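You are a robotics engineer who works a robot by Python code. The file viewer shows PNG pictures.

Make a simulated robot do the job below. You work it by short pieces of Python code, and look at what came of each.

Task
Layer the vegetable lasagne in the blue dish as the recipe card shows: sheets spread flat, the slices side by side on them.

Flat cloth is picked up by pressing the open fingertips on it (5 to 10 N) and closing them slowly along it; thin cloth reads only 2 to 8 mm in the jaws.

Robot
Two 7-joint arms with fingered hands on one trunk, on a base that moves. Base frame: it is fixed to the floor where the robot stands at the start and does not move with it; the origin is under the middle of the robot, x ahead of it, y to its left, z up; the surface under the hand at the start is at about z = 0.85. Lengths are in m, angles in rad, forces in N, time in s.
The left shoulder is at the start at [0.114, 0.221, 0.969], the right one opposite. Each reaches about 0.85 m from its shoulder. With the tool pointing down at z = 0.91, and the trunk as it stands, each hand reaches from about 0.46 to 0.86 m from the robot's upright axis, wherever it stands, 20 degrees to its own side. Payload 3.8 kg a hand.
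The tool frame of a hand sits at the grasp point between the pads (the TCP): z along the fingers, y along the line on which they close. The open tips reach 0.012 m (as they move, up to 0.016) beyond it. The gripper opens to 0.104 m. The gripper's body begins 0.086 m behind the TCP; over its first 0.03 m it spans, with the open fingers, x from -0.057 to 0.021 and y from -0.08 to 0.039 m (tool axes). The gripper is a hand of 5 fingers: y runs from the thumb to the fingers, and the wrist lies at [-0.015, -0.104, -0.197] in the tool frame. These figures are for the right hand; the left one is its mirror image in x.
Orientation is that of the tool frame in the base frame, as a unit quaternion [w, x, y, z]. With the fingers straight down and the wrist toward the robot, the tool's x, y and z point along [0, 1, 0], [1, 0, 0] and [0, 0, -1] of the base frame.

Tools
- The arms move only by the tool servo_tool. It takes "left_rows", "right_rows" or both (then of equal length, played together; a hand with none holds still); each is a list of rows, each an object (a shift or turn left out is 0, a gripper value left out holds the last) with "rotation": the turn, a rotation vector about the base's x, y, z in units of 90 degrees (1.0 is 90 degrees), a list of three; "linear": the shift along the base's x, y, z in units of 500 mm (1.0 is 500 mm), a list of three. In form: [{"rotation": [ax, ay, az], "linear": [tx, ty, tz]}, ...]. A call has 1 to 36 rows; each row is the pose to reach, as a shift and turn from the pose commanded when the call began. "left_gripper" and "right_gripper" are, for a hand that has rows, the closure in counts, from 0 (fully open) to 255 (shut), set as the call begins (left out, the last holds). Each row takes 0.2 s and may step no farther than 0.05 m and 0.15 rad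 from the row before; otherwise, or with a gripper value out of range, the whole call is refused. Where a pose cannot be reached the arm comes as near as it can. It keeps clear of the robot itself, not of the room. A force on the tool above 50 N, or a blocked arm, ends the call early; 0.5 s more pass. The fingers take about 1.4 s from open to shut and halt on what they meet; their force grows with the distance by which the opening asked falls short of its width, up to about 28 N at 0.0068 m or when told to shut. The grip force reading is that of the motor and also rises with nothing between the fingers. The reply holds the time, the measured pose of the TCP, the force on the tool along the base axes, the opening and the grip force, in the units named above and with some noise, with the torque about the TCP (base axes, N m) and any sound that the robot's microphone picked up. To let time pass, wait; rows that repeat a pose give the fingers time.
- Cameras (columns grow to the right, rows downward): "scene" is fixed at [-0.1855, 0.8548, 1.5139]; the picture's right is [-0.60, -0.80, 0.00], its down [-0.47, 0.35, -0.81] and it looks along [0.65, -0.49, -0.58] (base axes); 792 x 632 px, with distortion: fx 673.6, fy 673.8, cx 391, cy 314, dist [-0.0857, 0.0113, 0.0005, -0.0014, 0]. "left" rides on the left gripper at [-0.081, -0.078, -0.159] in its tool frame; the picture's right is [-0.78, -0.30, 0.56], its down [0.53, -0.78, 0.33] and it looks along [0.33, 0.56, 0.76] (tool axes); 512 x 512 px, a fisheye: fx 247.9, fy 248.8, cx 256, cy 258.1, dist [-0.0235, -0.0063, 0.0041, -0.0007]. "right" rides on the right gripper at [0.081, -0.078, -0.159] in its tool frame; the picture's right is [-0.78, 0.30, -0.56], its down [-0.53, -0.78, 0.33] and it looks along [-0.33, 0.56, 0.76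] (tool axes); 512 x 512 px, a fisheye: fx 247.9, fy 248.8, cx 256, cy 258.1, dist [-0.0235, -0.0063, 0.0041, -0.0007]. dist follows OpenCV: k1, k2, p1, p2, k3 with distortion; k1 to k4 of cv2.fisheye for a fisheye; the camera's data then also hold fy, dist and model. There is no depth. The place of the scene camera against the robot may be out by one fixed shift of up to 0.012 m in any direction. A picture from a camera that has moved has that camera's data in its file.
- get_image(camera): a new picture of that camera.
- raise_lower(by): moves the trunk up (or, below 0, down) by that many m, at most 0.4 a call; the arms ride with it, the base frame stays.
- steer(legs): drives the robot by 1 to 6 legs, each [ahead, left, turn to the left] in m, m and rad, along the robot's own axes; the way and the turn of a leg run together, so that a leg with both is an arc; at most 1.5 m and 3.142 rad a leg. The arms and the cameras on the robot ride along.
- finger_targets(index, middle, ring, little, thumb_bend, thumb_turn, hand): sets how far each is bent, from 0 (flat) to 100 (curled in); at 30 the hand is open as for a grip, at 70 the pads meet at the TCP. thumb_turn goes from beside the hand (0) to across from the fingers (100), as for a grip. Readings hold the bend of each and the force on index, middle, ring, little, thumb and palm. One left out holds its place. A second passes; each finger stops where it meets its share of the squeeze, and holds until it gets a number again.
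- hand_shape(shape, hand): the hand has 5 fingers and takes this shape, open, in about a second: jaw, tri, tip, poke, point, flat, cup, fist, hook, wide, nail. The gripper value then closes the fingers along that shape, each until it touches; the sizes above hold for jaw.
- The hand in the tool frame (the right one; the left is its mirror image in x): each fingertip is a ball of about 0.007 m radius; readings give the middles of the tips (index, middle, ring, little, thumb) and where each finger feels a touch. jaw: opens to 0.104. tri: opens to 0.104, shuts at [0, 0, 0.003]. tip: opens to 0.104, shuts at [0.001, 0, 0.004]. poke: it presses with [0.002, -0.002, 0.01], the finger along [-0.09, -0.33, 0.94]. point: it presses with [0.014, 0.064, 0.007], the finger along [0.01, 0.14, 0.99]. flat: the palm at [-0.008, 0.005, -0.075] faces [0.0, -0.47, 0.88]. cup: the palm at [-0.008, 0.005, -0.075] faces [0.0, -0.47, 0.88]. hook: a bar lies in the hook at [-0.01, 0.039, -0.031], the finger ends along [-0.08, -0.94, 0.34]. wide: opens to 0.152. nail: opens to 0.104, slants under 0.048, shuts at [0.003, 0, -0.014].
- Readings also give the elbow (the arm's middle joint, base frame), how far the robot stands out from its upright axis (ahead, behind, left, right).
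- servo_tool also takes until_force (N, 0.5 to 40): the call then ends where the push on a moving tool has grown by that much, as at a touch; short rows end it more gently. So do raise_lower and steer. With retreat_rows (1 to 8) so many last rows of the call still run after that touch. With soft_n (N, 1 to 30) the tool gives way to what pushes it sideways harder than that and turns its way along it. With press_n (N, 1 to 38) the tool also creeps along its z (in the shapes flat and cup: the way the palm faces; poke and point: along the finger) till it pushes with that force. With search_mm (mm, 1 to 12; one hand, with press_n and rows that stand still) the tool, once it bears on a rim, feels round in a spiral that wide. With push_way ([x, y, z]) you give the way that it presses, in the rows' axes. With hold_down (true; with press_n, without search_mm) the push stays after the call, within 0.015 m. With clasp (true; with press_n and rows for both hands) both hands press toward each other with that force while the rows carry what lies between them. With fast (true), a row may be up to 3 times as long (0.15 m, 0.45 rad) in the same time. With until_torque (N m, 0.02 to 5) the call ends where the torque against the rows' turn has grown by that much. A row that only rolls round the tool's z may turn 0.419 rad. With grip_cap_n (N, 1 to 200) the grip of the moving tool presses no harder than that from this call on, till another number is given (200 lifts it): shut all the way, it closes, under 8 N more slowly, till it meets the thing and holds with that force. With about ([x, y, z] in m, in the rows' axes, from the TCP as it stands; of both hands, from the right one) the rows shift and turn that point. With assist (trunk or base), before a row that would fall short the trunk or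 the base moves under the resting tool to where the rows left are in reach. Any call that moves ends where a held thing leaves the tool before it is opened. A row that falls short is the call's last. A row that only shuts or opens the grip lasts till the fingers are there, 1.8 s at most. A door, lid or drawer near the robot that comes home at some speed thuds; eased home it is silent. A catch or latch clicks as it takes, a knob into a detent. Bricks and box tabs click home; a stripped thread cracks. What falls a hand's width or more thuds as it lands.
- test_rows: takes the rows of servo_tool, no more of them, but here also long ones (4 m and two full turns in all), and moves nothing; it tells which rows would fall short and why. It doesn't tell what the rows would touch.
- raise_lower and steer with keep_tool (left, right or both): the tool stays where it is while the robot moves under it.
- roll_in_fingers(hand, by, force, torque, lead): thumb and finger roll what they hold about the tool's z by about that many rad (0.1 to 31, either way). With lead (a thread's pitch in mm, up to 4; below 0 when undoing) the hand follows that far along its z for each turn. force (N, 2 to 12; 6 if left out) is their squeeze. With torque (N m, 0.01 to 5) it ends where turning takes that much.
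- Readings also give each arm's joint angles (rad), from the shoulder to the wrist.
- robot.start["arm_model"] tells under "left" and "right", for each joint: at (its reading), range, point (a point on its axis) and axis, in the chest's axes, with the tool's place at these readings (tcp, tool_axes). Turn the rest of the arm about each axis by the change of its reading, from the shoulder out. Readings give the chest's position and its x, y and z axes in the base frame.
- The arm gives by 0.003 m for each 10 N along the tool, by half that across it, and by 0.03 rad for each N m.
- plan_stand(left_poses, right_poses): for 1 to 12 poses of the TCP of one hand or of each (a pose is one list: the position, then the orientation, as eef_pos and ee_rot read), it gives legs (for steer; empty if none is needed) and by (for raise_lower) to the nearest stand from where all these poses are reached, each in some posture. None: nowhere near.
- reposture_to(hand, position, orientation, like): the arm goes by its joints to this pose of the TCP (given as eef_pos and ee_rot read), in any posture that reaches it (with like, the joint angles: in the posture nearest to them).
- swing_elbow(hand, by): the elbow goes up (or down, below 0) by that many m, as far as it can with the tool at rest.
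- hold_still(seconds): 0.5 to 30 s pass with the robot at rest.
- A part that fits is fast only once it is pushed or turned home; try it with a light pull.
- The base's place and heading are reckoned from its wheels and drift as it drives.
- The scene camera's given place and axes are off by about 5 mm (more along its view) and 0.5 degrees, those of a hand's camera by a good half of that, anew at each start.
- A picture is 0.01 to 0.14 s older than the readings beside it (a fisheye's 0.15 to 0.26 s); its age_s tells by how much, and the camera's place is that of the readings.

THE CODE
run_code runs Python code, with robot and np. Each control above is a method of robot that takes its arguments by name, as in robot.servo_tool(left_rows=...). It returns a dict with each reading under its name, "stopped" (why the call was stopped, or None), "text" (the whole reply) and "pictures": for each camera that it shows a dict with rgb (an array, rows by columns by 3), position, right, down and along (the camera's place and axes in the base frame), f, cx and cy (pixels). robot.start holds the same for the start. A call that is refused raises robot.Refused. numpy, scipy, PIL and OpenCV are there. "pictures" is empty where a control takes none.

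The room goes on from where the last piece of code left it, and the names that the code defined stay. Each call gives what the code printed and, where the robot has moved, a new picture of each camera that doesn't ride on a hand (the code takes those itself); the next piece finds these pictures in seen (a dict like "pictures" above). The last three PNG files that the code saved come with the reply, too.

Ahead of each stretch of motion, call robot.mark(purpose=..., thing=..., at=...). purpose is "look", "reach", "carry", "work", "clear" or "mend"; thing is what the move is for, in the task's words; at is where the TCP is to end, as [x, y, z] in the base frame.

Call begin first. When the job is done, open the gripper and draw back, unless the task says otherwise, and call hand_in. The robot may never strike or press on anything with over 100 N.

Request:
begin()

```text
The code runs in /workdir/runs/start0.
time_s: 0.0
left_eef_pos: [0.3321, 0.3841, 1.1844]
left_ee_rot: [0.0, 0.707, 0.707, 0.0]
left_wrist_force: [0.1, -0.5, -0.9]
left_wrist_torque: [0.02, 0.01, -0.02]
left_grip_width: 0.1035
left_grasp_force: 0.1
left_shape: jaw
left_bend: [30.0, 30.0, 30.0, 30.0, 30.0, 97.0]
left_finger forces: [0.0, 0.0, 0.0, 0.1, 0.0, 0.0]
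left_fingertips: [[-0.0059, 0.059, 0.0034], [0.0111, 0.0596, 0.0036], [0.0276, 0.0605, 0.0], [0.0428, 0.057, -0.019], [0.0007, -0.0599, 0.0029]]
left_joint angles: [0.703, 1.937, 0.841, 1.653, 1.998, -2.005, 0.387]
left_elbow: [0.0914, 0.4855, 1.0937]
right_eef_pos: [0.4618, 0.0432, 1.1589]
right_ee_rot: [-0.001, 0.707, 0.707, 0.001]
right_wrist_force: [-0.1, -0.2, 0.1]
right_wrist_torque: [-0.04, -0.02, -0.01]
right_grip_width: 0.1038
right_grasp_force: 0.1
right_shape: jaw
right_bend: [30.0, 30.0, 30.0, 30.0, 30.0, 97.0]
right_finger forces: [0.1, 0.0, 0.1, 0.0, 0.0, 0.0]
right_fingertips: [[0.0064, 0.058, 0.003], [-0.0108, 0.0583, 0.0041], [-0.0282, 0.0585, -0.0006], [-0.0427, 0.0563, -0.0191], [0.0, -0.0588, 0.002]]
right_joint angles: [2.637, 0.152, -1.138, 1.358, -1.623, 2.009, -1.937]
right_elbow: [0.332, -0.2382, 1.164]
trunk travel left (down, up): [-0.075, 0.381]
robot x, y, heading: [-0.0022, 0.0009, 0.001]
stands out: [0.538, 0.319, 0.556, 0.313]
chest position: [0.0775, 0.0003, 0.983]
chest axes: [[0.9295, 0.0, -0.3689], [0.0, 1.0, -0.0001], [0.3689, 0.0001, 0.9295]]
at 0 s; pictures: scene
```

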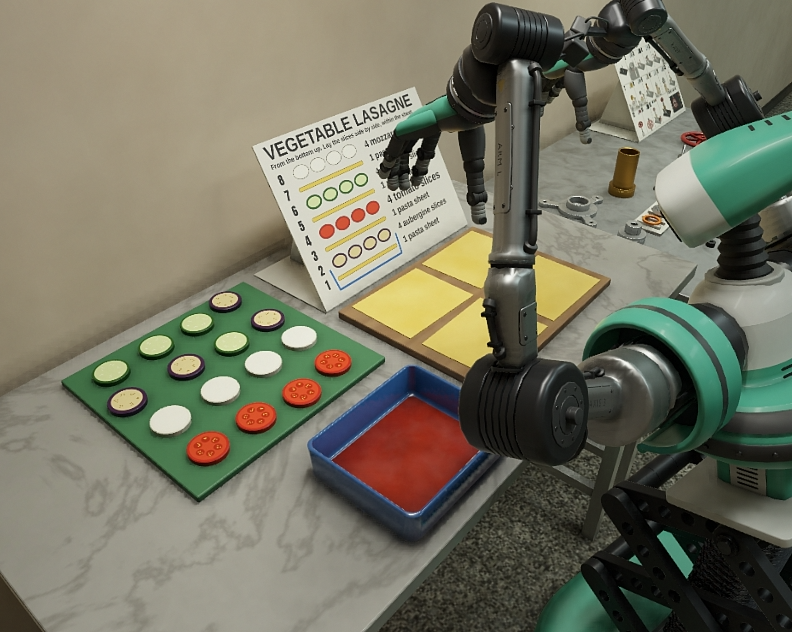

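```python
import numpy as np, cv2
from PIL import Image
s=robot.start
print([k for k in s.keys()])
print(s['arm_model'])
for c in ['scene','left','right']:
    r=robot.get_image(camera=c)
    p=r['pictures'][c]
    print(c,{k:v for k,v in p.items() if k!='rgb'})
    Image.fromarray(p['rgb']).resize((p['rgb'].shape[1]*2,p['rgb'].shape[0]*2),Image.LANCZOS).save(c+'.png')
    globals()['p0_'+c]=p
```

```text
['stopped', 'text', 'time_s', 'left_eef_pos', 'left_ee_rot', 'left_wrist_force', 'left_wrist_torque', 'left_grip_width', 'left_grasp_force', 'left_shape', 'left_bend', 'left_finger forces', 'left_fingertips', 'left_joint angles', 'left_elbow', 'right_eef_pos', 'right_ee_rot', 'right_wrist_force', 'right_wrist_torque', 'right_grip_width', 'right_grasp_force', 'right_shape', 'right_bend', 'right_finger forces', 'right_fingertips', 'right_joint angles', 'right_elbow', 'trunk travel left (down, up)', 'robot x, y, heading', 'stands out', 'chest position', 'chest axes', 'pictures', 'arm_model']
{'left': {'at': [0.70354, 1.93697, 0.84107, 1.65335, 1.99875, -2.00591, 0.38711], 'range': [[-1.15192, 2.96706], [-0.40143, 2.56563], [-2.56563, 2.56563], [0.03491, 2.51327], [-2.86234, 2.86234], [-2.00713, 2.00713], [-3.00197, 3.00197]], 'point': [[0.0396, 0.152, 0.0002], [0.0396, 0.221, 0.0002], [0.0193, 0.3028, 0.0241], [-0.0263, 0.4857, 0.1084], [-0.025, 0.4766, 0.217], [-0.0079, 0.4001, 0.4258], [0.0391, 0.4001, 0.3972]], 'axis': [[0.0, -1.0, -0.0001], [0.7624, 0.0, 0.6471], [0.2317, -0.9337, -0.273], [0.9711, 0.2387, 0.0079], [-0.0767, 0.3431, -0.9362], [-0.1972, -0.9256, -0.323], [-0.854, 0.0004, 0.5203]], 'slides': [False, False, False, False, False, False, False], 'tcp': [0.162, 0.3851, 0.281], 'tool_axes': [[0.0008, 1.0, 0.0006], [0.9295, -0.001, 0.3689], [0.3689, 0.0003, -0.9295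]]}, 'right': {'at': [2.63667, 0.15272, -1.1383, 1.35856, -1.62368, 2.00852, -1.93801], 'range': [[-1.15192, 2.96706], [-0.40143, 2.56563], [-2.56563, 2.56563], [0.03491, 2.51327], [-2.86234, 2.86234], [-2.00713, 2.00713], [-3.00197, 3.00197]], 'point': [[0.0396, -0.1522, 0.0001], [0.0396, -0.2212, 0.0001], [0.0815, -0.2346, 0.0759], [0.1703, -0.2391, 0.2624], [0.1658, -0.1604, 0.3377], [0.1228, 0.0281, 0.4489], [0.1697, 0.0281, 0.4202]], 'axis': [[0.0, -1.0, -0.0001], [0.8753, 0.0001, -0.4835], [0.4779, -0.1522, 0.8651], [-0.8255, -0.4143, 0.3831], [-0.1928, 0.8451, 0.4986], [-0.486, 0.3592, -0.7968], [0.8538, 0.0003, -0.5206]], 'slides': [False, False, False, False, False, False, False], 'tcp': [0.2926, 0.0432, 0.304], 'tool_axes': [[-0.0002, 1.0, 0.0002], [0.9296, 0.0001, 0.3685], [0.3685, 0.0003, -0.9296]]}}
scene {'position': array([-0.1855,  0.8548,  1.5139]), 'right': array([-0.5974, -0.8019,  0.    ]), 'down': array([-0.4674,  0.3482, -0.8126]), 'along': array([ 0.6516, -0.4855, -0.5828]), 'f': 673.6, 'cx': 391.0, 'cy': 314.0, 'fy': 673.8, 'dist': array([-0.0857,  0.0113,  0.0005, -0.0014,  0.    ]), 'model': 'radial', 'age_s': 0.054}
left {'position': array([0.2537, 0.3045, 1.3434]), 'right': array([-0.2972, -0.7758, -0.5565]), 'down': array([-0.7764,  0.5357, -0.332 ]), 'along': array([ 0.5557,  0.3334, -0.7616]), 'f': 247.9, 'cx': 256.0, 'cy': 258.1, 'fy': 248.8, 'dist': array([-0.0235, -0.0063,  0.0041, -0.0007]), 'model': 'fisheye', 'age_s': 0.155}
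right {'position': array([0.3833, 0.1243, 1.3196]), 'right': array([ 0.2961, -0.7771,  0.5555]), 'down': array([-0.777 , -0.5342, -0.333 ]), 'along': array([ 0.5555, -0.3329, -0.7619]), 'f': 247.9, 'cx': 256.0, 'cy': 258.1, 'fy': 248.8, 'dist': array([-0.0235, -0.0063,  0.0041, -0.0007]), 'model': 'fisheye', 'age_s': 0.214}
at 0 s; pictures: scene.png, left.png, right.png
```

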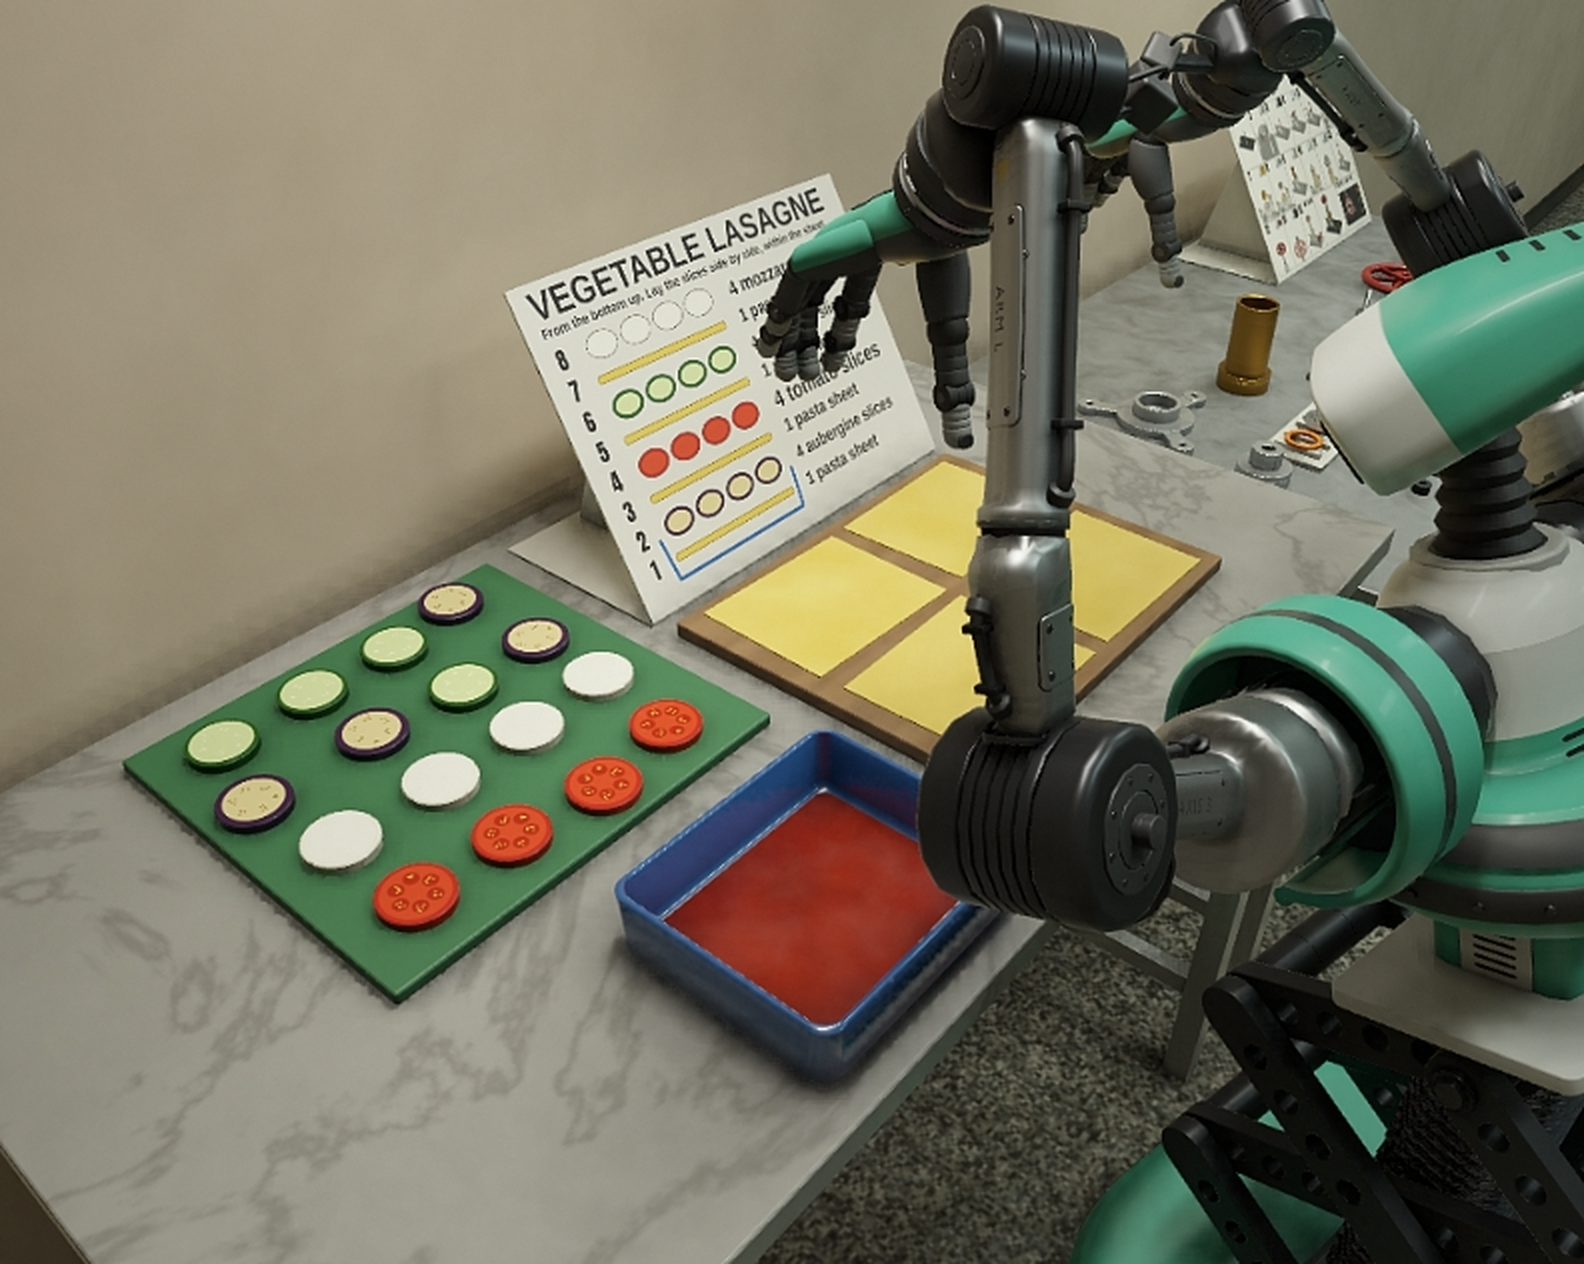

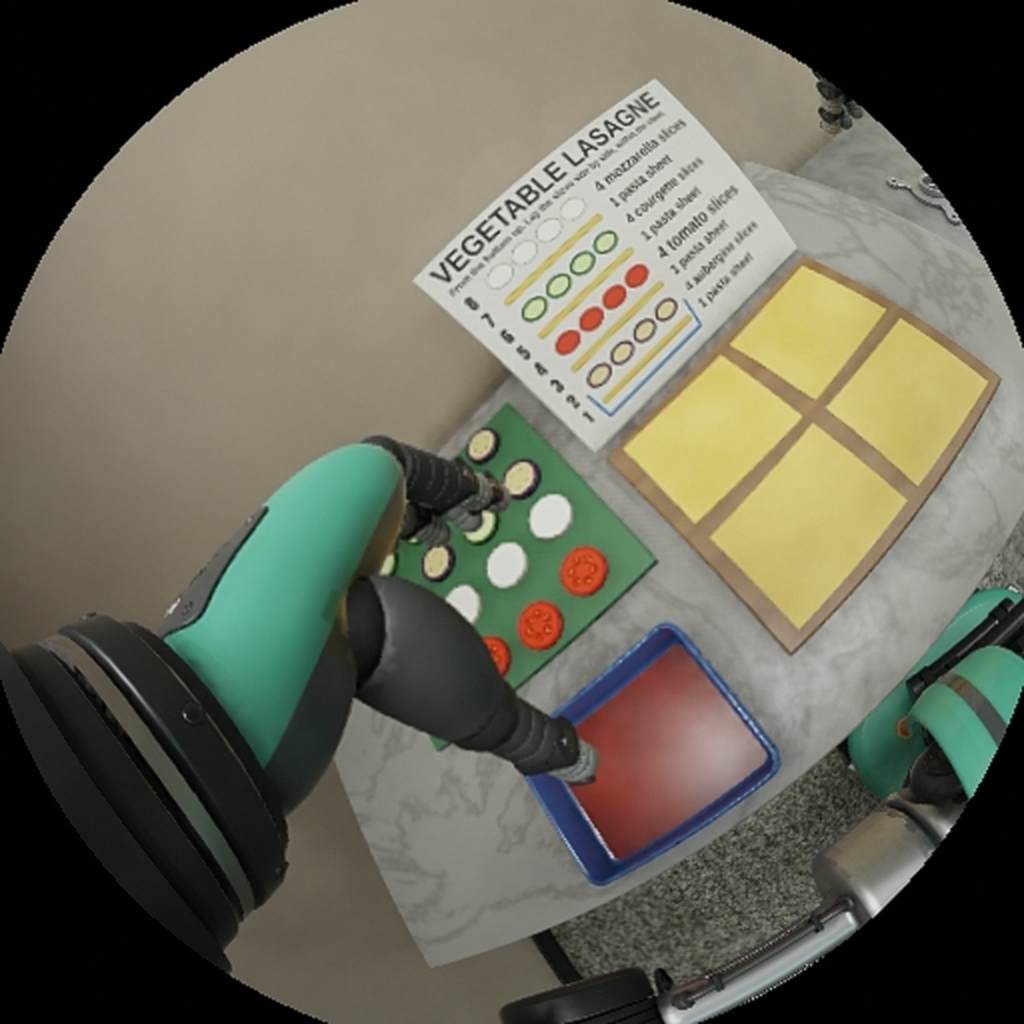

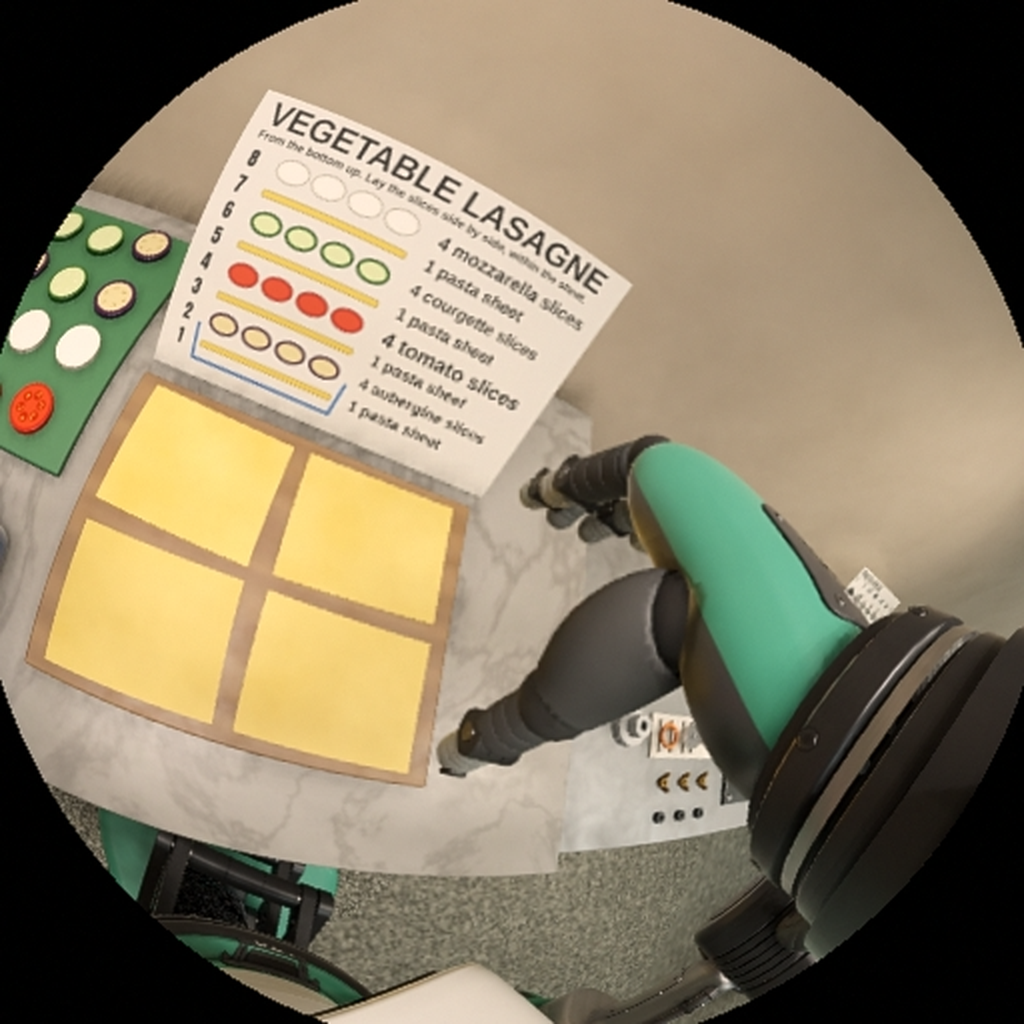

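```python
from scipy.spatial.transform import Rotation as Rot
def Kof(p): return np.array([[p['f'],0,p['cx']],[0,p.get('fy',p['f']),p['cy']],[0,0,1.]])
def Rof(p): return np.array([p['right'],p['down'],p['along']],float)
def proj(p,X):
    X=np.atleast_2d(np.array(X,float)); c=(X-p['position'])@Rof(p).T
    d=np.array(p['dist'],float)
    if p['model']=='fisheye':
        r=np.hypot(c[:,0],c[:,1]); th=np.arctan2(r,c[:,2])
        td=th*(1+d[0]*th**2+d[1]*th**4+d[2]*th**6+d[3]*th**8)
        x=td*c[:,0]/np.maximum(r,1e-9); y=td*c[:,1]/np.maximum(r,1e-9)
    else:
        a=c[:,0]/c[:,2]; b=c[:,1]/c[:,2]; r2=a*a+b*b
        k=1+d[0]*r2+d[1]*r2**2+d[4]*r2**3
        x=a*k+2*d[2]*a*b+d[3]*(r2+2*a*a); y=b*k+d[2]*(r2+2*b*b)+2*d[3]*a*b
    return np.stack([p['f']*x+p['cx'],p['fy']*y+p['cy']],1)
def ray(p,uv):
    uv=np.atleast_2d(np.array(uv,float)); d=np.array(p['dist'],float)
    if p['model']=='fisheye':
        x=(uv[:,0]-p['cx'])/p['f']; y=(uv[:,1]-p['cy'])/p['fy']; td=np.hypot(x,y); th=td.copy()
        for i in range(20): th=td/(1+d[0]*th**2+d[1]*th**4+d[2]*th**6+d[3]*th**8)
        s_=np.sin(th)/np.maximum(td,1e-9); c=np.stack([x*s_,y*s_,np.cos(th)],1)
    else:
        n=cv2.undistortPoints(uv.reshape(-1,1,2),Kof(p),d).reshape(-1,2); c=np.c_[n,np.ones(len(n))]
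    w=c@Rof(p); return w/np.linalg.norm(w,axis=1,keepdims=True)
def onz(p,uv,z):
    r=ray(p,uv); t=(z-p['position'][2])/r[:,2]; return p['position']+r*t[:,None]
def tri(obs):
    A=np.zeros((3,3));b=np.zeros(3)
    for p,uv in obs:
        r=ray(p,uv)[0]; M=np.eye(3)-np.outer(r,r); A+=M; b+=M@p['position']
    X=np.linalg.solve(A,b)
    res=[float(np.linalg.norm(np.cross(X-p['position'],ray(p,uv)[0]))) for p,uv in obs]
    return X,np.round(res,4)
def ortho(p,z,x0,x1,y0,y1,res=0.001,grid=0.05):
    # picture up = +x, picture left = +y
    xs=np.arange(x1,x0,-res); ys=np.arange(y1,y0,-res)
    XX,YY=np.meshgrid(xs,ys,indexing='ij')
    uv=proj(p,np.stack([XX.ravel(),YY.ravel(),np.full(XX.size,z)],1)).astype(np.float32)
    im=cv2.remap(p['rgb'],uv[:,0].reshape(XX.shape),uv[:,1].reshape(XX.shape),cv2.INTER_CUBIC)
    im=np.ascontiguousarray(im)
    if grid:
        for gx in np.arange(np.ceil(x0/grid)*grid,x1,grid):
            r=int(round((x1-gx)/res)); ov=im.copy(); cv2.line(ov,(0,r),(im.shape[1],r),(0,255,255),1); im=cv2.addWeighted(ov,.35,im,.65,0); cv2.putText(im,'%.2f'%gx,(2,r-2),0,0.4,(0,0,0),1)
        for gy in np.arange(np.ceil(y0/grid)*grid,y1,grid):
            c=int(round((y1-gy)/res)); ov=im.copy(); cv2.line(ov,(c,0),(c,im.shape[0]),(0,255,255),1); im=cv2.addWeighted(ov,.35,im,.65,0); cv2.putText(im,'%.2f'%gy,(c+2,12),0,0.4,(0,0,0),1)
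    return im
def save(im,n): Image.fromarray(im).save(n)
for c in ['scene','left','right']:
    save(ortho(globals()['p0_'+c],0.86,0.15,0.9,-0.25,0.85,0.0008),'o_'+c+'.png')
S,L,R_=p0_scene,p0_left,p0_right
h=lambda u,v:((u+.5)/2-.5,(v+.5)/2-.5)
print('tomato',tri([(S,h(666,721)),(L,h(584,570)),(R_,h(30,407))]))
print('mozz',tri([(S,h(598,673)),(L,h(550,515)),(R_,h(77,346))]))
print('aub',tri([(S,h(535,636)),(L,h(521,479)),(R_,h(115,298))]))
print('green corner',tri([(S,h(769,714)),(L,h(657,562)),(R_,h(58,473))]))
print('sheet corner',tri([(S,h(706,611)),(L,h(622,449)),(R_,h(159,384))]))
print('sheet corner',tri([(S,h(822,677)),(L,h(695,522)),(R_,h(97,496))]))
print('sheet corner',tri([(S,h(1203,560)),(L,h(985,381)),(R_,h(410,773))]))
print('card TL',tri([(S,h(505,293)),(L,h(414,280)),(R_,h(268,91))]))
print('card TR',tri([(S,h(830,174)),(L,h(656,80)),(R_,h(632,285))]))
print('card BL',tri([(S,h(651,624)),(L,h(595,451)),(R_,h(155,358))]))
print('card BR',tri([(S,h(936,451)),(L,h(797,248)),(R_,h(480,496))]))
print('dish rim',tri([(S,h(823,732)),(L,h(668,625))]))
print('dish rim',tri([(S,h(828,1034)),(L,h(600,884))]))
print('dish floor',tri([(S,h(825,793)),(L,h(677,644))]))
```

```text
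tomato (array([0.49081413, 0.45642043, 0.86482176]), array([0.0043, 0.0035, 0.0018]))
mozz (array([0.57670294, 0.46705076, 0.86332279]), array([0.0027, 0.0023, 0.0016]))
aub (array([0.65177049, 0.48354341, 0.86204614]), array([0.0031, 0.0042, 0.0023]))
green corner (array([0.46144349, 0.38073947, 0.85237211]), array([0.0059, 0.0064, 0.0029]))
sheet corner (array([0.60064209, 0.34940439, 0.86019429]), array([0.0026, 0.0046, 0.0029]))
sheet corner (array([0.47037239, 0.32350485, 0.85863435]), array([0.0038, 0.0029, 0.0019]))
sheet corner (array([ 0.4007991 , -0.06640773,  0.85692575]), array([0.0061, 0.0041, 0.0064]))
card TL (array([0.77780257, 0.41704713, 1.10759573]), array([0.002 , 0.0004, 0.0022]))
card TR (array([ 0.8887634 , -0.00556738,  1.09940154]), array([0.0015, 0.0036, 0.0051]))
card BL (array([0.63185424, 0.38429634, 0.84432211]), array([0.0025, 0.0025, 0.0011]))
card BR (array([ 0.73415204, -0.03601709,  0.83336537]), array([0.0024, 0.0035, 0.0012]))
dish rim (array([0.37862564, 0.39383171, 0.89972592]), array([0.0045, 0.0045]))
dish rim (array([0.1688922 , 0.55192555, 0.90401691]), array([0.0064, 0.0064]))
dish floor (array([0.36706949, 0.40160509, 0.85534369]), array([0.0031, 0.0031]))
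at 0 s; pictures: o_scene.png, o_left.png, o_right.png
```

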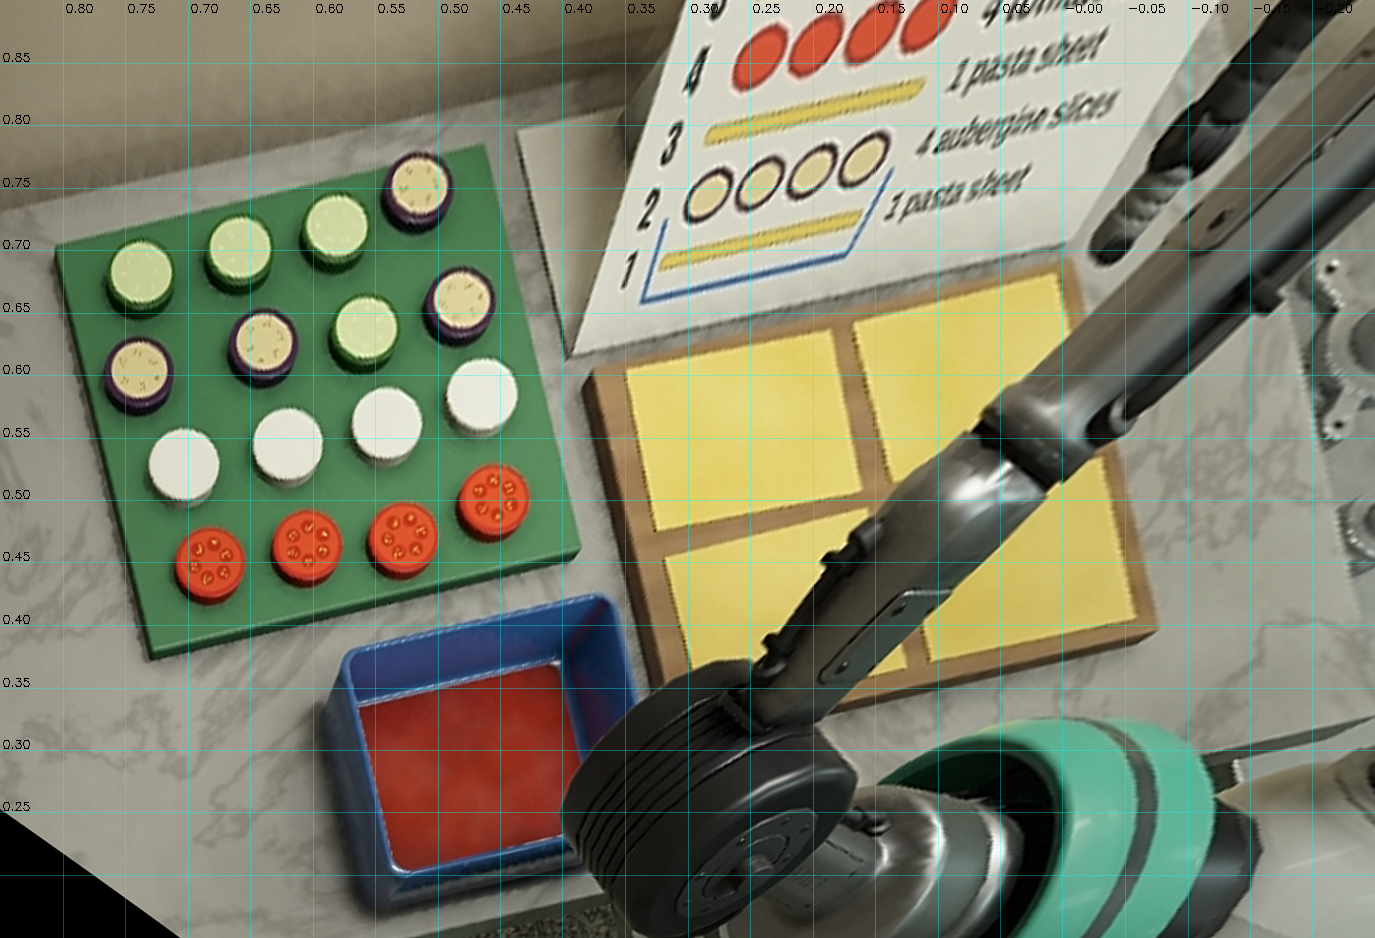

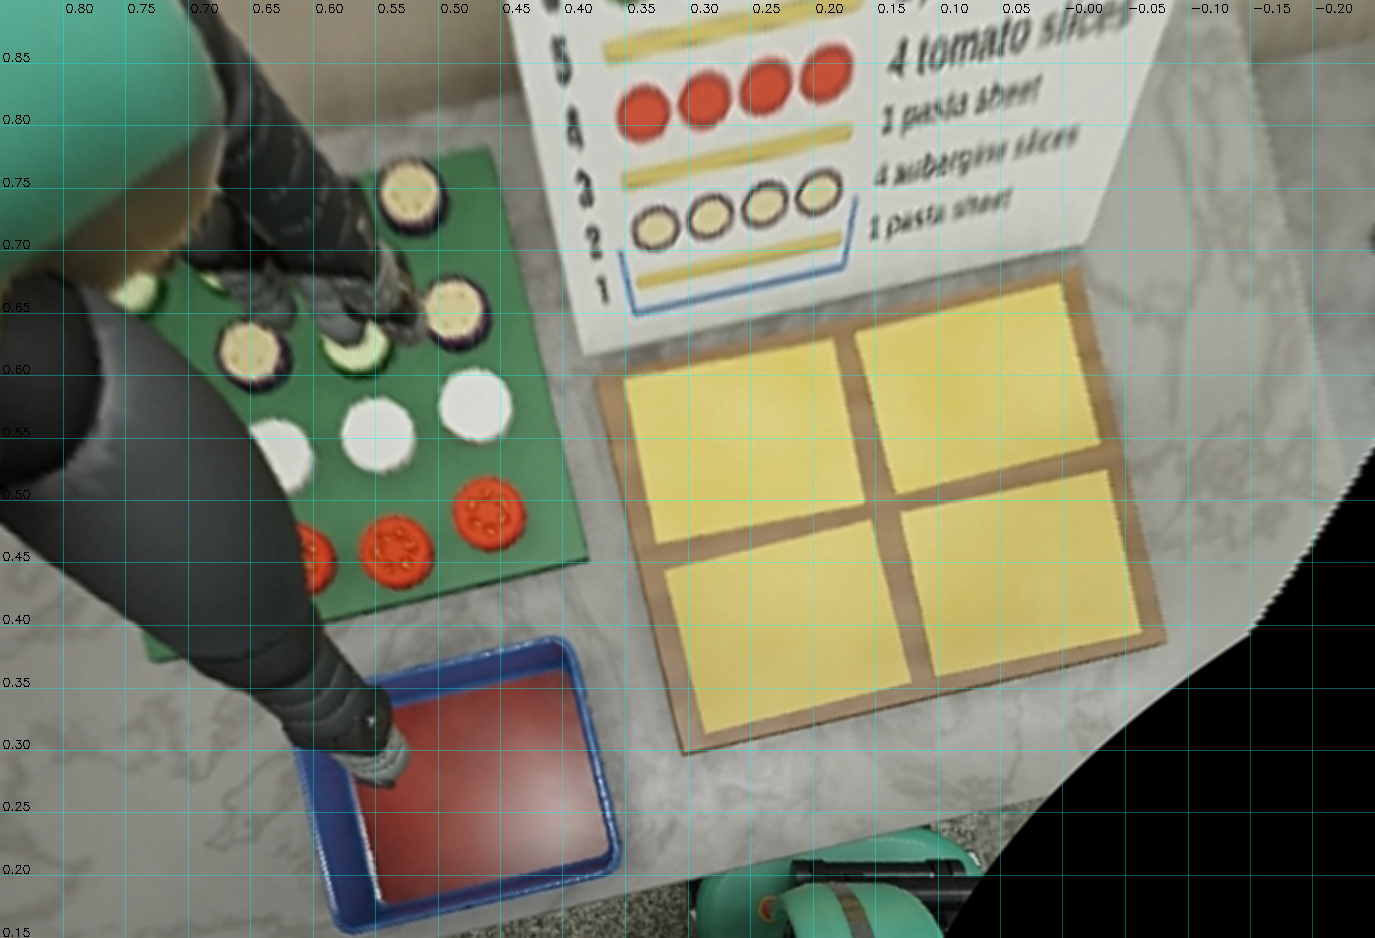

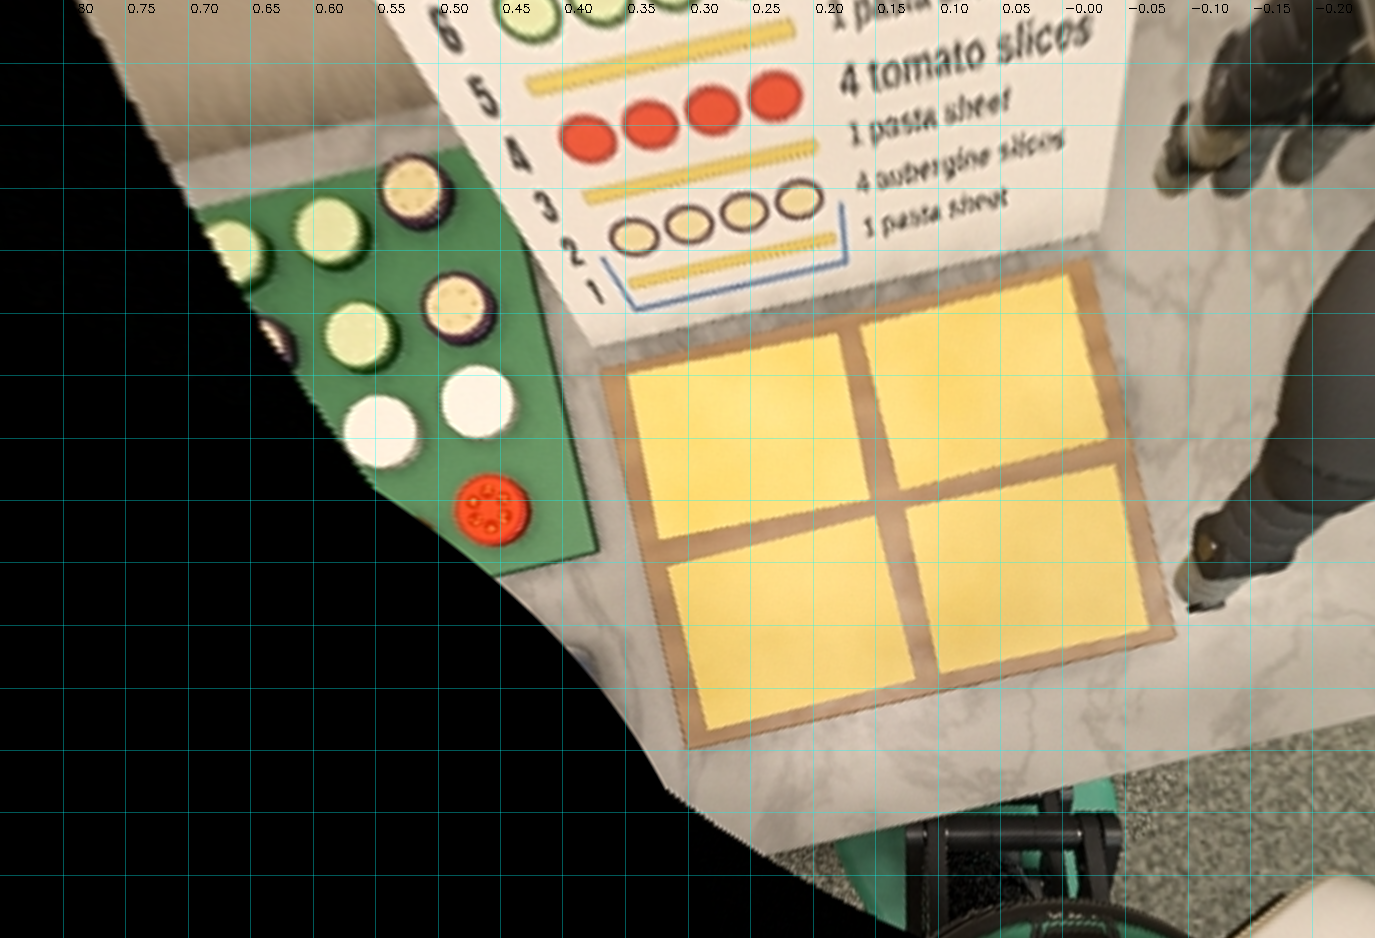

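```python
def grab(c,n=4):
    ps=[robot.get_image(camera=c)['pictures'][c] for i in range(n)]
    p=dict(ps[-1]); p['rgb']=np.mean([q['rgb'].astype(float) for q in ps],0).round().astype(np.uint8)
    for k in ['position','right','down','along']: p[k]=np.mean([q[k] for q in ps],0)
    return p
def crop(p,u0,v0,u1,v1,k=6,name=None,ticks=10,pts=None):
    im=cv2.resize(p['rgb'][v0:v1,u0:u1],None,fx=k,fy=k,interpolation=cv2.INTER_CUBIC)
    if ticks:
        for u in range((u0//ticks+1)*ticks,u1,ticks):
            x=int((u-u0+.5)*k); cv2.line(im,(x,0),(x,6),(255,255,0),1)
            if u%(2*ticks)==0: cv2.putText(im,str(u),(x-12,18),0,0.4,(255,255,0),1)
        for v in range((v0//ticks+1)*ticks,v1,ticks):
            y=int((v-v0+.5)*k); cv2.line(im,(0,y),(6,y),(255,255,0),1)
            if v%(2*ticks)==0: cv2.putText(im,str(v),(8,y+4),0,0.4,(255,255,0),1)
    if pts is not None:
        for q in pts: cv2.circle(im,(int(round((q[0]-u0+.5)*k)),int(round((q[1]-v0+.5)*k))),1,(0,255,255),-1)
    if name: save(im,name)
    return im
S=grab('scene',6);L=grab('left',6);R_=grab('right',6)
crop(S,50,270,400,510,4,'a.png');crop(S,295,355,520,555,6,'b.png');crop(L,200,190,410,455,5,'c.png')
print(robot.get_image(camera='left')['text'])
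```

```text
taken
at 0 s; pictures: a.png, b.png, c.png
```

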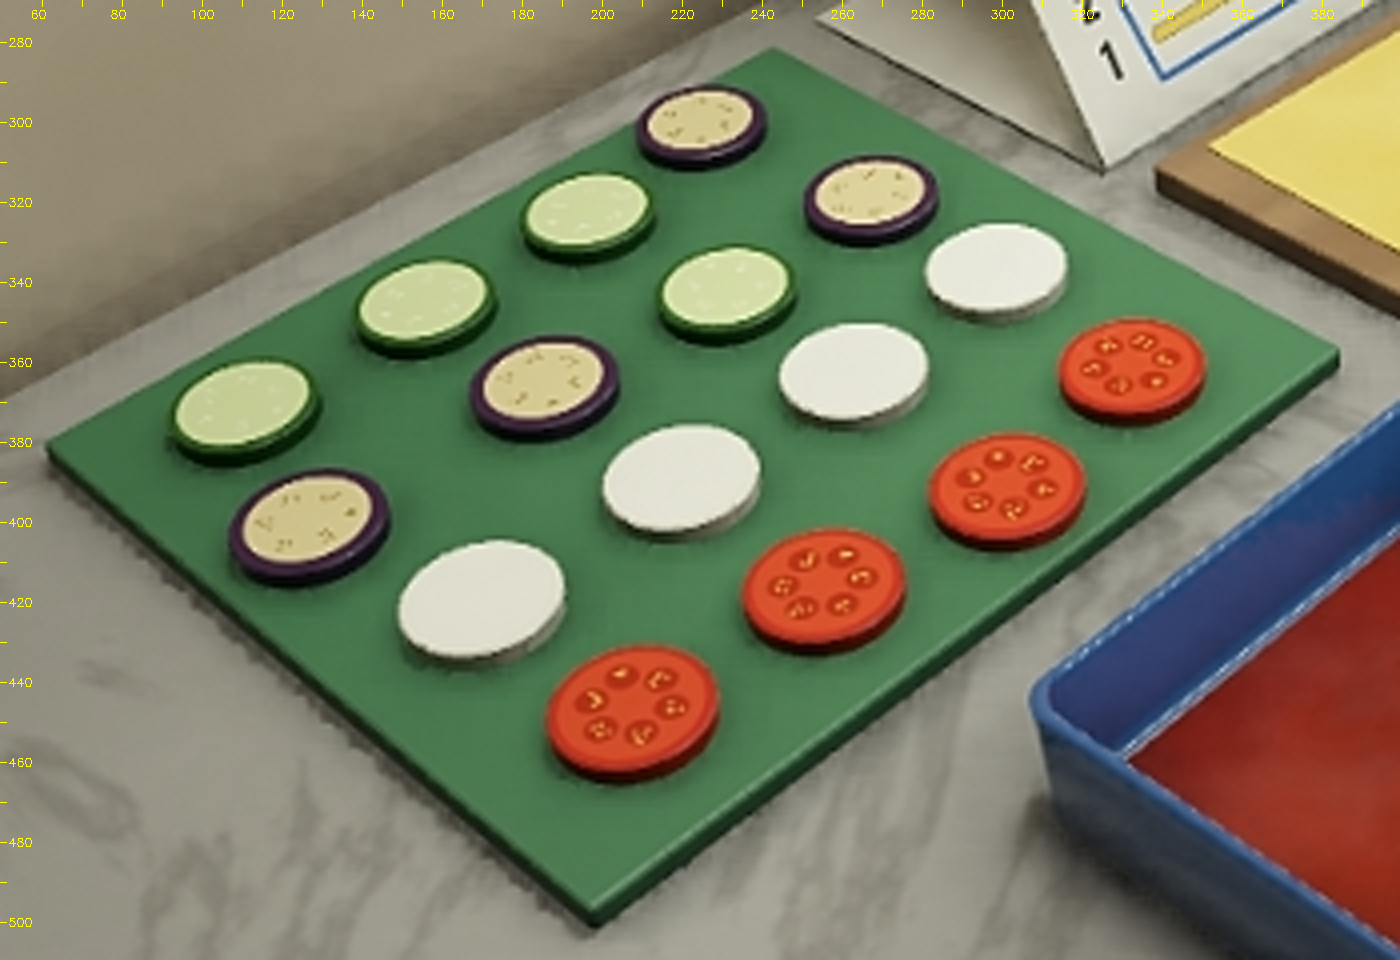

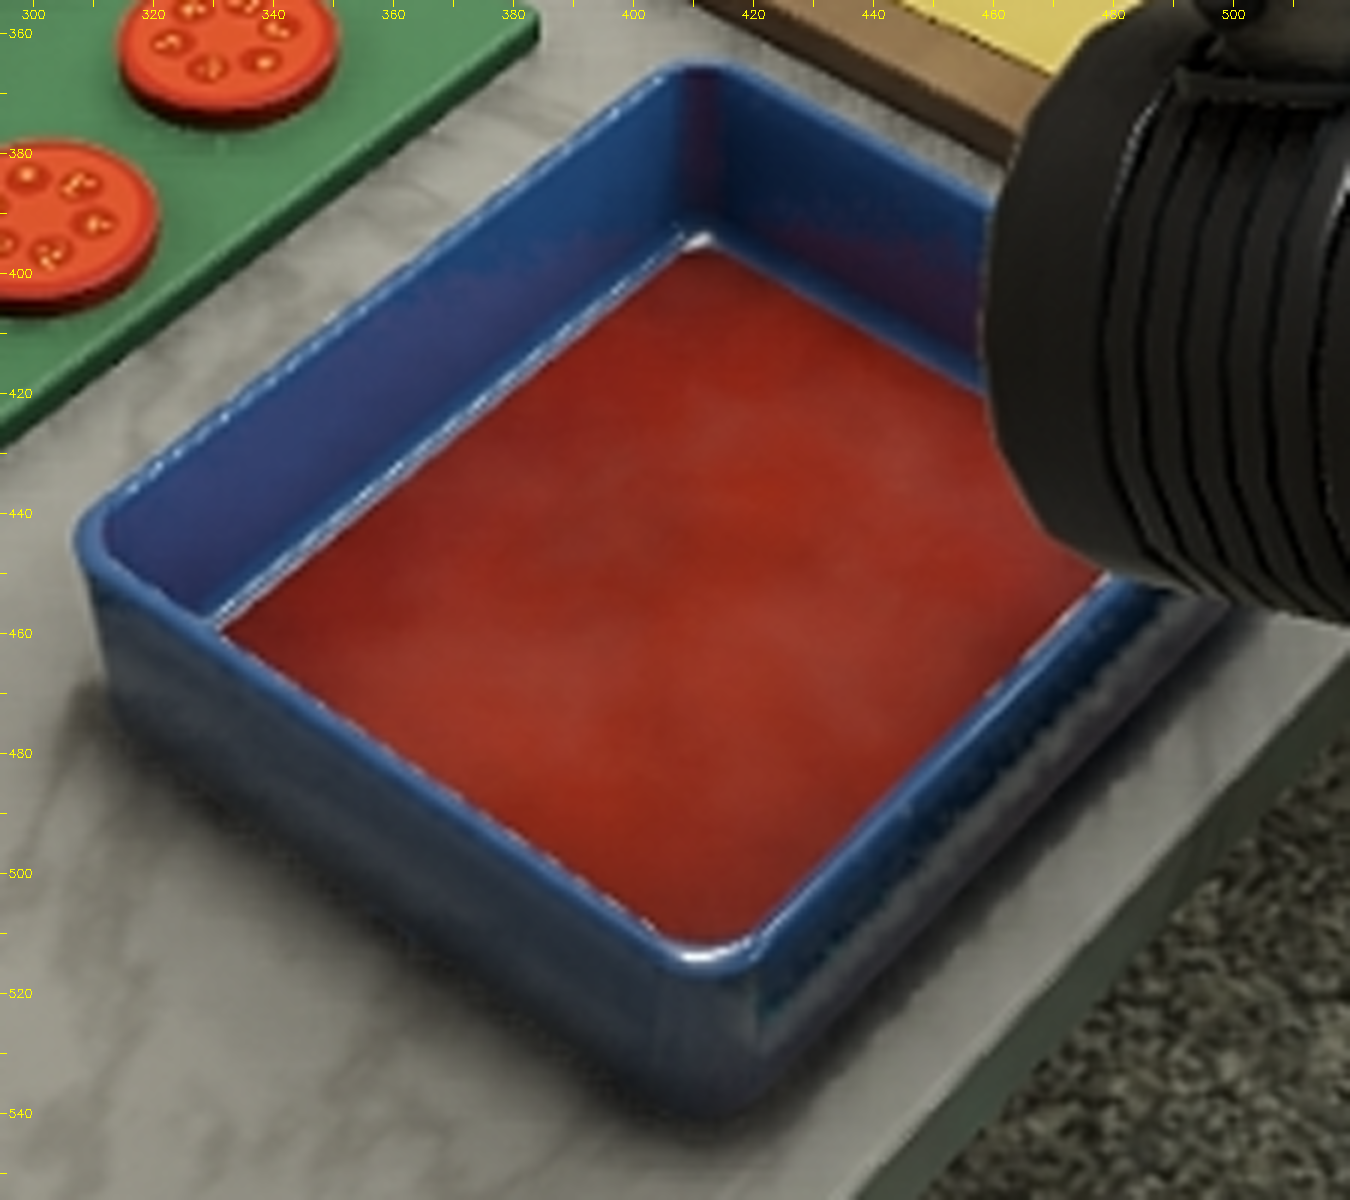

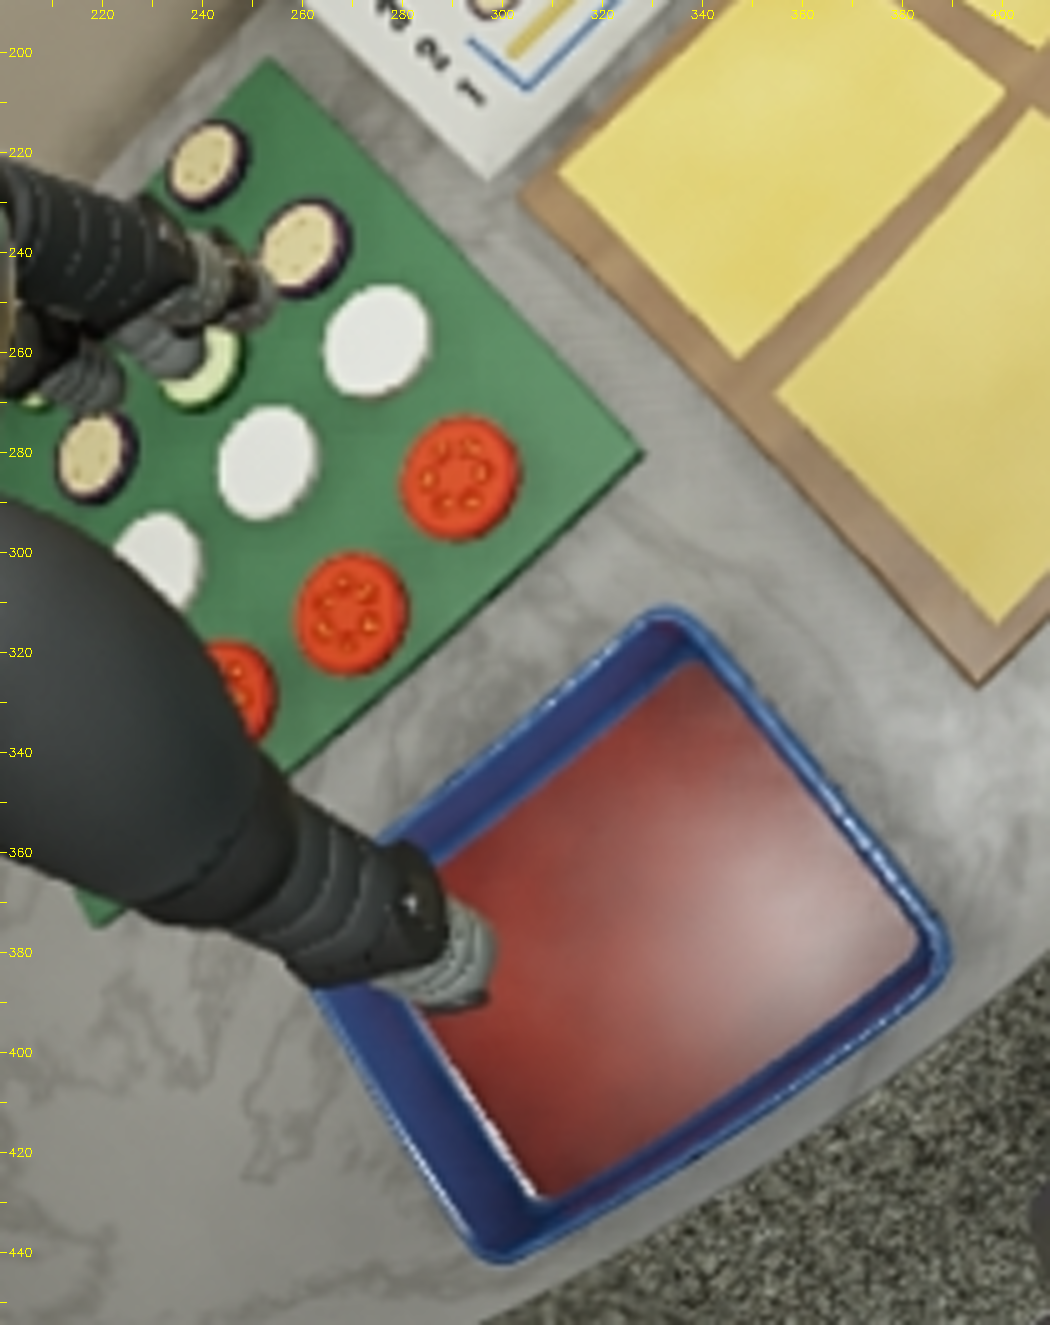

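```python
from scipy.optimize import least_squares
from scipy import ndimage as ndi
def omap(p,z,x0,x1,y0,y1,res):
    im=ortho(p,z,x0,x1,y0,y1,res,grid=0)
    f=lambda r,c: np.array([x1-r*res,y1-c*res,z])
    return im,f
sl0={'T1':(.497,.455),'T2':(.468,.527),'T3':(.462,.605),'T4':(.448,.683),
'M1':(.584,.464),'M2':(.56,.541),'M3':(.544,.62),'M4':(.527,.703),
'A1':(.657,.481),'C1':(.636,.558),'A2':(.624,.64),'A3':(.602,.739),
'A4':(.75,.515),'C2':(.718,.582),'C3':(.70,.658),'C4':(.68,.738)}
def slice_px(p,kind,xy,z=0.862,w=0.045):
    im,f=omap(p,z,xy[0]-w,xy[0]+w,xy[1]-w,xy[1]+w,0.0003)
    a=im.astype(float); r,g,b=a[...,0],a[...,1],a[...,2]
    if kind=='T': v=r-0.3*g
    elif kind=='M': v=b
    else: v=r
    n=v.shape[0]; c=np.median(v[n//2-40:n//2+40,n//2-40:n//2+40]); bg=np.percentile(v,25)
    m=ndi.binary_fill_holes(v>bg+(0.62 if kind in 'TM' else 0.5)*(c-bg)); m=ndi.binary_opening(m,iterations=5)
    lab,k=ndi.label(m); l=lab[n//2,n//2]
    if l==0: return None
    mm=lab==l; rr,cc=ndi.center_of_mass(mm); d=2*np.sqrt(mm.sum()/np.pi)*0.0003
    X=f(rr,cc); return proj(p,X)[0],X,d
obs=[]
vis={'S':list(sl0),'L':['T1','T2','M1','M2','A1','A2','A4'],'R':['T1','M1','M2','A1','C1','A4','C2']}
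cams={'S':S,'L':L,'R':R_}
for cn,p in cams.items():
    for k in vis[cn]:
        q=slice_px(p,k[0],sl0[k]); print(cn,k,np.round(q[1],4),round(q[2],4)); obs.append((cn,k,q[0]))
def sheet_corners(p,xy,z=0.86,w=0.125,res=0.0005):
    im,f=omap(p,z,xy[0]-w,xy[0]+w,xy[1]-w,xy[1]+w,res)
    a=im.astype(float); v=a[...,1]-a[...,2]; n=v.shape[0]
    c=np.median(v[n//2-40:n//2+40,n//2-40:n//2+40])
    m=v>0.63*c; m=ndi.binary_opening(m,iterations=3); lab,k=ndi.label(m); mm=(lab==lab[n//2,n//2]).astype(np.uint8)
    ct=max(cv2.findContours(mm,cv2.RETR_EXTERNAL,cv2.CHAIN_APPROX_NONE)[0],key=len)[:,0,:].astype(float)
    box=cv2.boxPoints(cv2.minAreaRect(ct.astype(np.float32)))
    lines=[]
    for i in range(4):
        a0,a1=box[i],box[(i+1)%4]; d=(a1-a0); Ln=np.linalg.norm(d); d/=Ln; t=(ct-a0)@d; e=np.abs((ct-a0)@np.array([-d[1],d[0]]))
        sel=ct[(t>.1*Ln)&(t<.9*Ln)&(e<10)]; l=cv2.fitLine(sel.astype(np.float32),cv2.DIST_HUBER,0,.01,.01).ravel(); lines.append(l)
    out=[]
    for i in range(4):
        l1,l2=lines[i-1],lines[i]; t=np.linalg.solve(np.array([[l1[0],-l2[0]],[l1[1],-l2[1]]]),l2[2:]-l1[2:]); q=l1[2:]+t[0]*l1[:2]; out.append(f(q[1],q[0]))
    out=np.array(out); ce=out.mean(0); o=np.argsort(np.arctan2(out[:,1]-ce[1],out[:,0]-ce[0])); return out[o]
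sh0={'FL':(.553,.255),'FR':(.595,.068),'NL':(.405,.22),'NR':(.447,.03)}
for cn,ks in {'S':['FL'],'L':list(sh0),'R':list(sh0)}.items():
    for k in ks:
        q=sheet_corners(cams[cn],sh0[k]); print(cn,k,np.round(q.mean(0),4),np.round(np.linalg.norm(q-np.roll(q,1,0),axis=1),4),np.round(q[:,:2],3).tolist())
        for i in range(4): obs.append((cn,'s'+k+str(i),proj(cams[cn],q[i])[0]))
```

```text
S T1 [0.4986 0.4556 0.862 ] 0.0543
S T2 [0.4685 0.5279 0.862 ] 0.0547
S T3 [0.4623 0.6048 0.862 ] 0.0545
S T4 [0.4483 0.6824 0.862 ] 0.0547
S M1 [0.5828 0.4655 0.862 ] 0.0554
S M2 [0.5596 0.5416 0.862 ] 0.0552
S M3 [0.5429 0.6206 0.862 ] 0.0553
S M4 [0.5267 0.7033 0.862 ] 0.0553
S A1 [0.6576 0.482  0.862 ] 0.0444
S C1 [0.6356 0.5582 0.862 ] 0.0482
S A2 [0.6243 0.6396 0.862 ] 0.0445
S A3 [0.6019 0.7392 0.862 ] 0.0446
S A4 [0.7488 0.5156 0.862 ] 0.0443
S C2 [0.7169 0.5816 0.862 ] 0.0482
S C3 [0.6993 0.6587 0.862 ] 0.0482
S C4 [0.6797 0.7376 0.862 ] 0.048
L T1 [0.4891 0.4588 0.862 ] 0.0553
L T2 [0.4586 0.5328 0.862 ] 0.0554
L M1 [0.5749 0.469  0.862 ] 0.0563
L M2 [0.5514 0.5471 0.862 ] 0.0567
L A1 [0.6509 0.487  0.862 ] 0.0459
L A2 [0.6172 0.6488 0.862 ] 0.0459
L A4 [0.7443 0.5214 0.862 ] 0.0463
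R T1 [0.4921 0.4563 0.862 ] 0.0551
R M1 [0.5781 0.4668 0.862 ] 0.0565
R M2 [0.5544 0.5445 0.862 ] 0.0568
R A1 [0.6544 0.4845 0.862 ] 0.0459
R C1 [0.6317 0.5624 0.862 ] 0.0496
R A4 [0.7478 0.5187 0.862 ] 0.0458
R C2 [0.7148 0.5862 0.862 ] 0.0497
S FL [0.5558 0.2555 0.86  ] [0.1693 0.1349 0.1713 0.134 ] [[0.506, 0.16], [0.638, 0.184], [0.605, 0.352], [0.474, 0.326]]
L FL [0.5475 0.2546 0.86  ] [0.171  0.1373 0.174  0.1369] [[0.496, 0.158], [0.631, 0.182], [0.598, 0.353], [0.464, 0.325]]
L FR [0.5896 0.0679 0.86  ] [0.1702 0.1367 0.1729 0.135 ] [[0.544, -0.031], [0.677, 0.001], [0.634, 0.168], [0.504, 0.134]]
L NL [0.3997 0.22   0.86  ] [0.1696 0.1352 0.172  0.1351] [[0.354, 0.121], [0.486, 0.153], [0.444, 0.32], [0.314, 0.286]]
L NR [0.4422 0.0335 0.86  ] [0.1694 0.1352 0.1716 0.134 ] [[0.394, -0.063], [0.526, -0.036], [0.49, 0.131], [0.359, 0.102]]
R FL [0.5514 0.2518 0.86  ] [0.1721 0.1369 0.1747 0.1374] [[0.501, 0.155], [0.635, 0.179], [0.602, 0.35], [0.467, 0.324]]
R FR [0.5946 0.0629 0.86  ] [0.1715 0.1373 0.1749 0.1366] [[0.549, -0.037], [0.682, -0.005], [0.64, 0.164], [0.507, 0.13]]
R NL [0.4023 0.2178 0.86  ] [0.172  0.1351 0.1728 0.1366] [[0.357, 0.118], [0.489, 0.15], [0.448, 0.318], [0.315, 0.285]]
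R NR [0.4454 0.0288 0.86  ] [0.1714 0.1359 0.1728 0.1357] [[0.396, -0.069], [0.53, -0.042], [0.494, 0.127], [0.361, 0.099]]
at 0 s; pictures: none, as the robot has not moved
```

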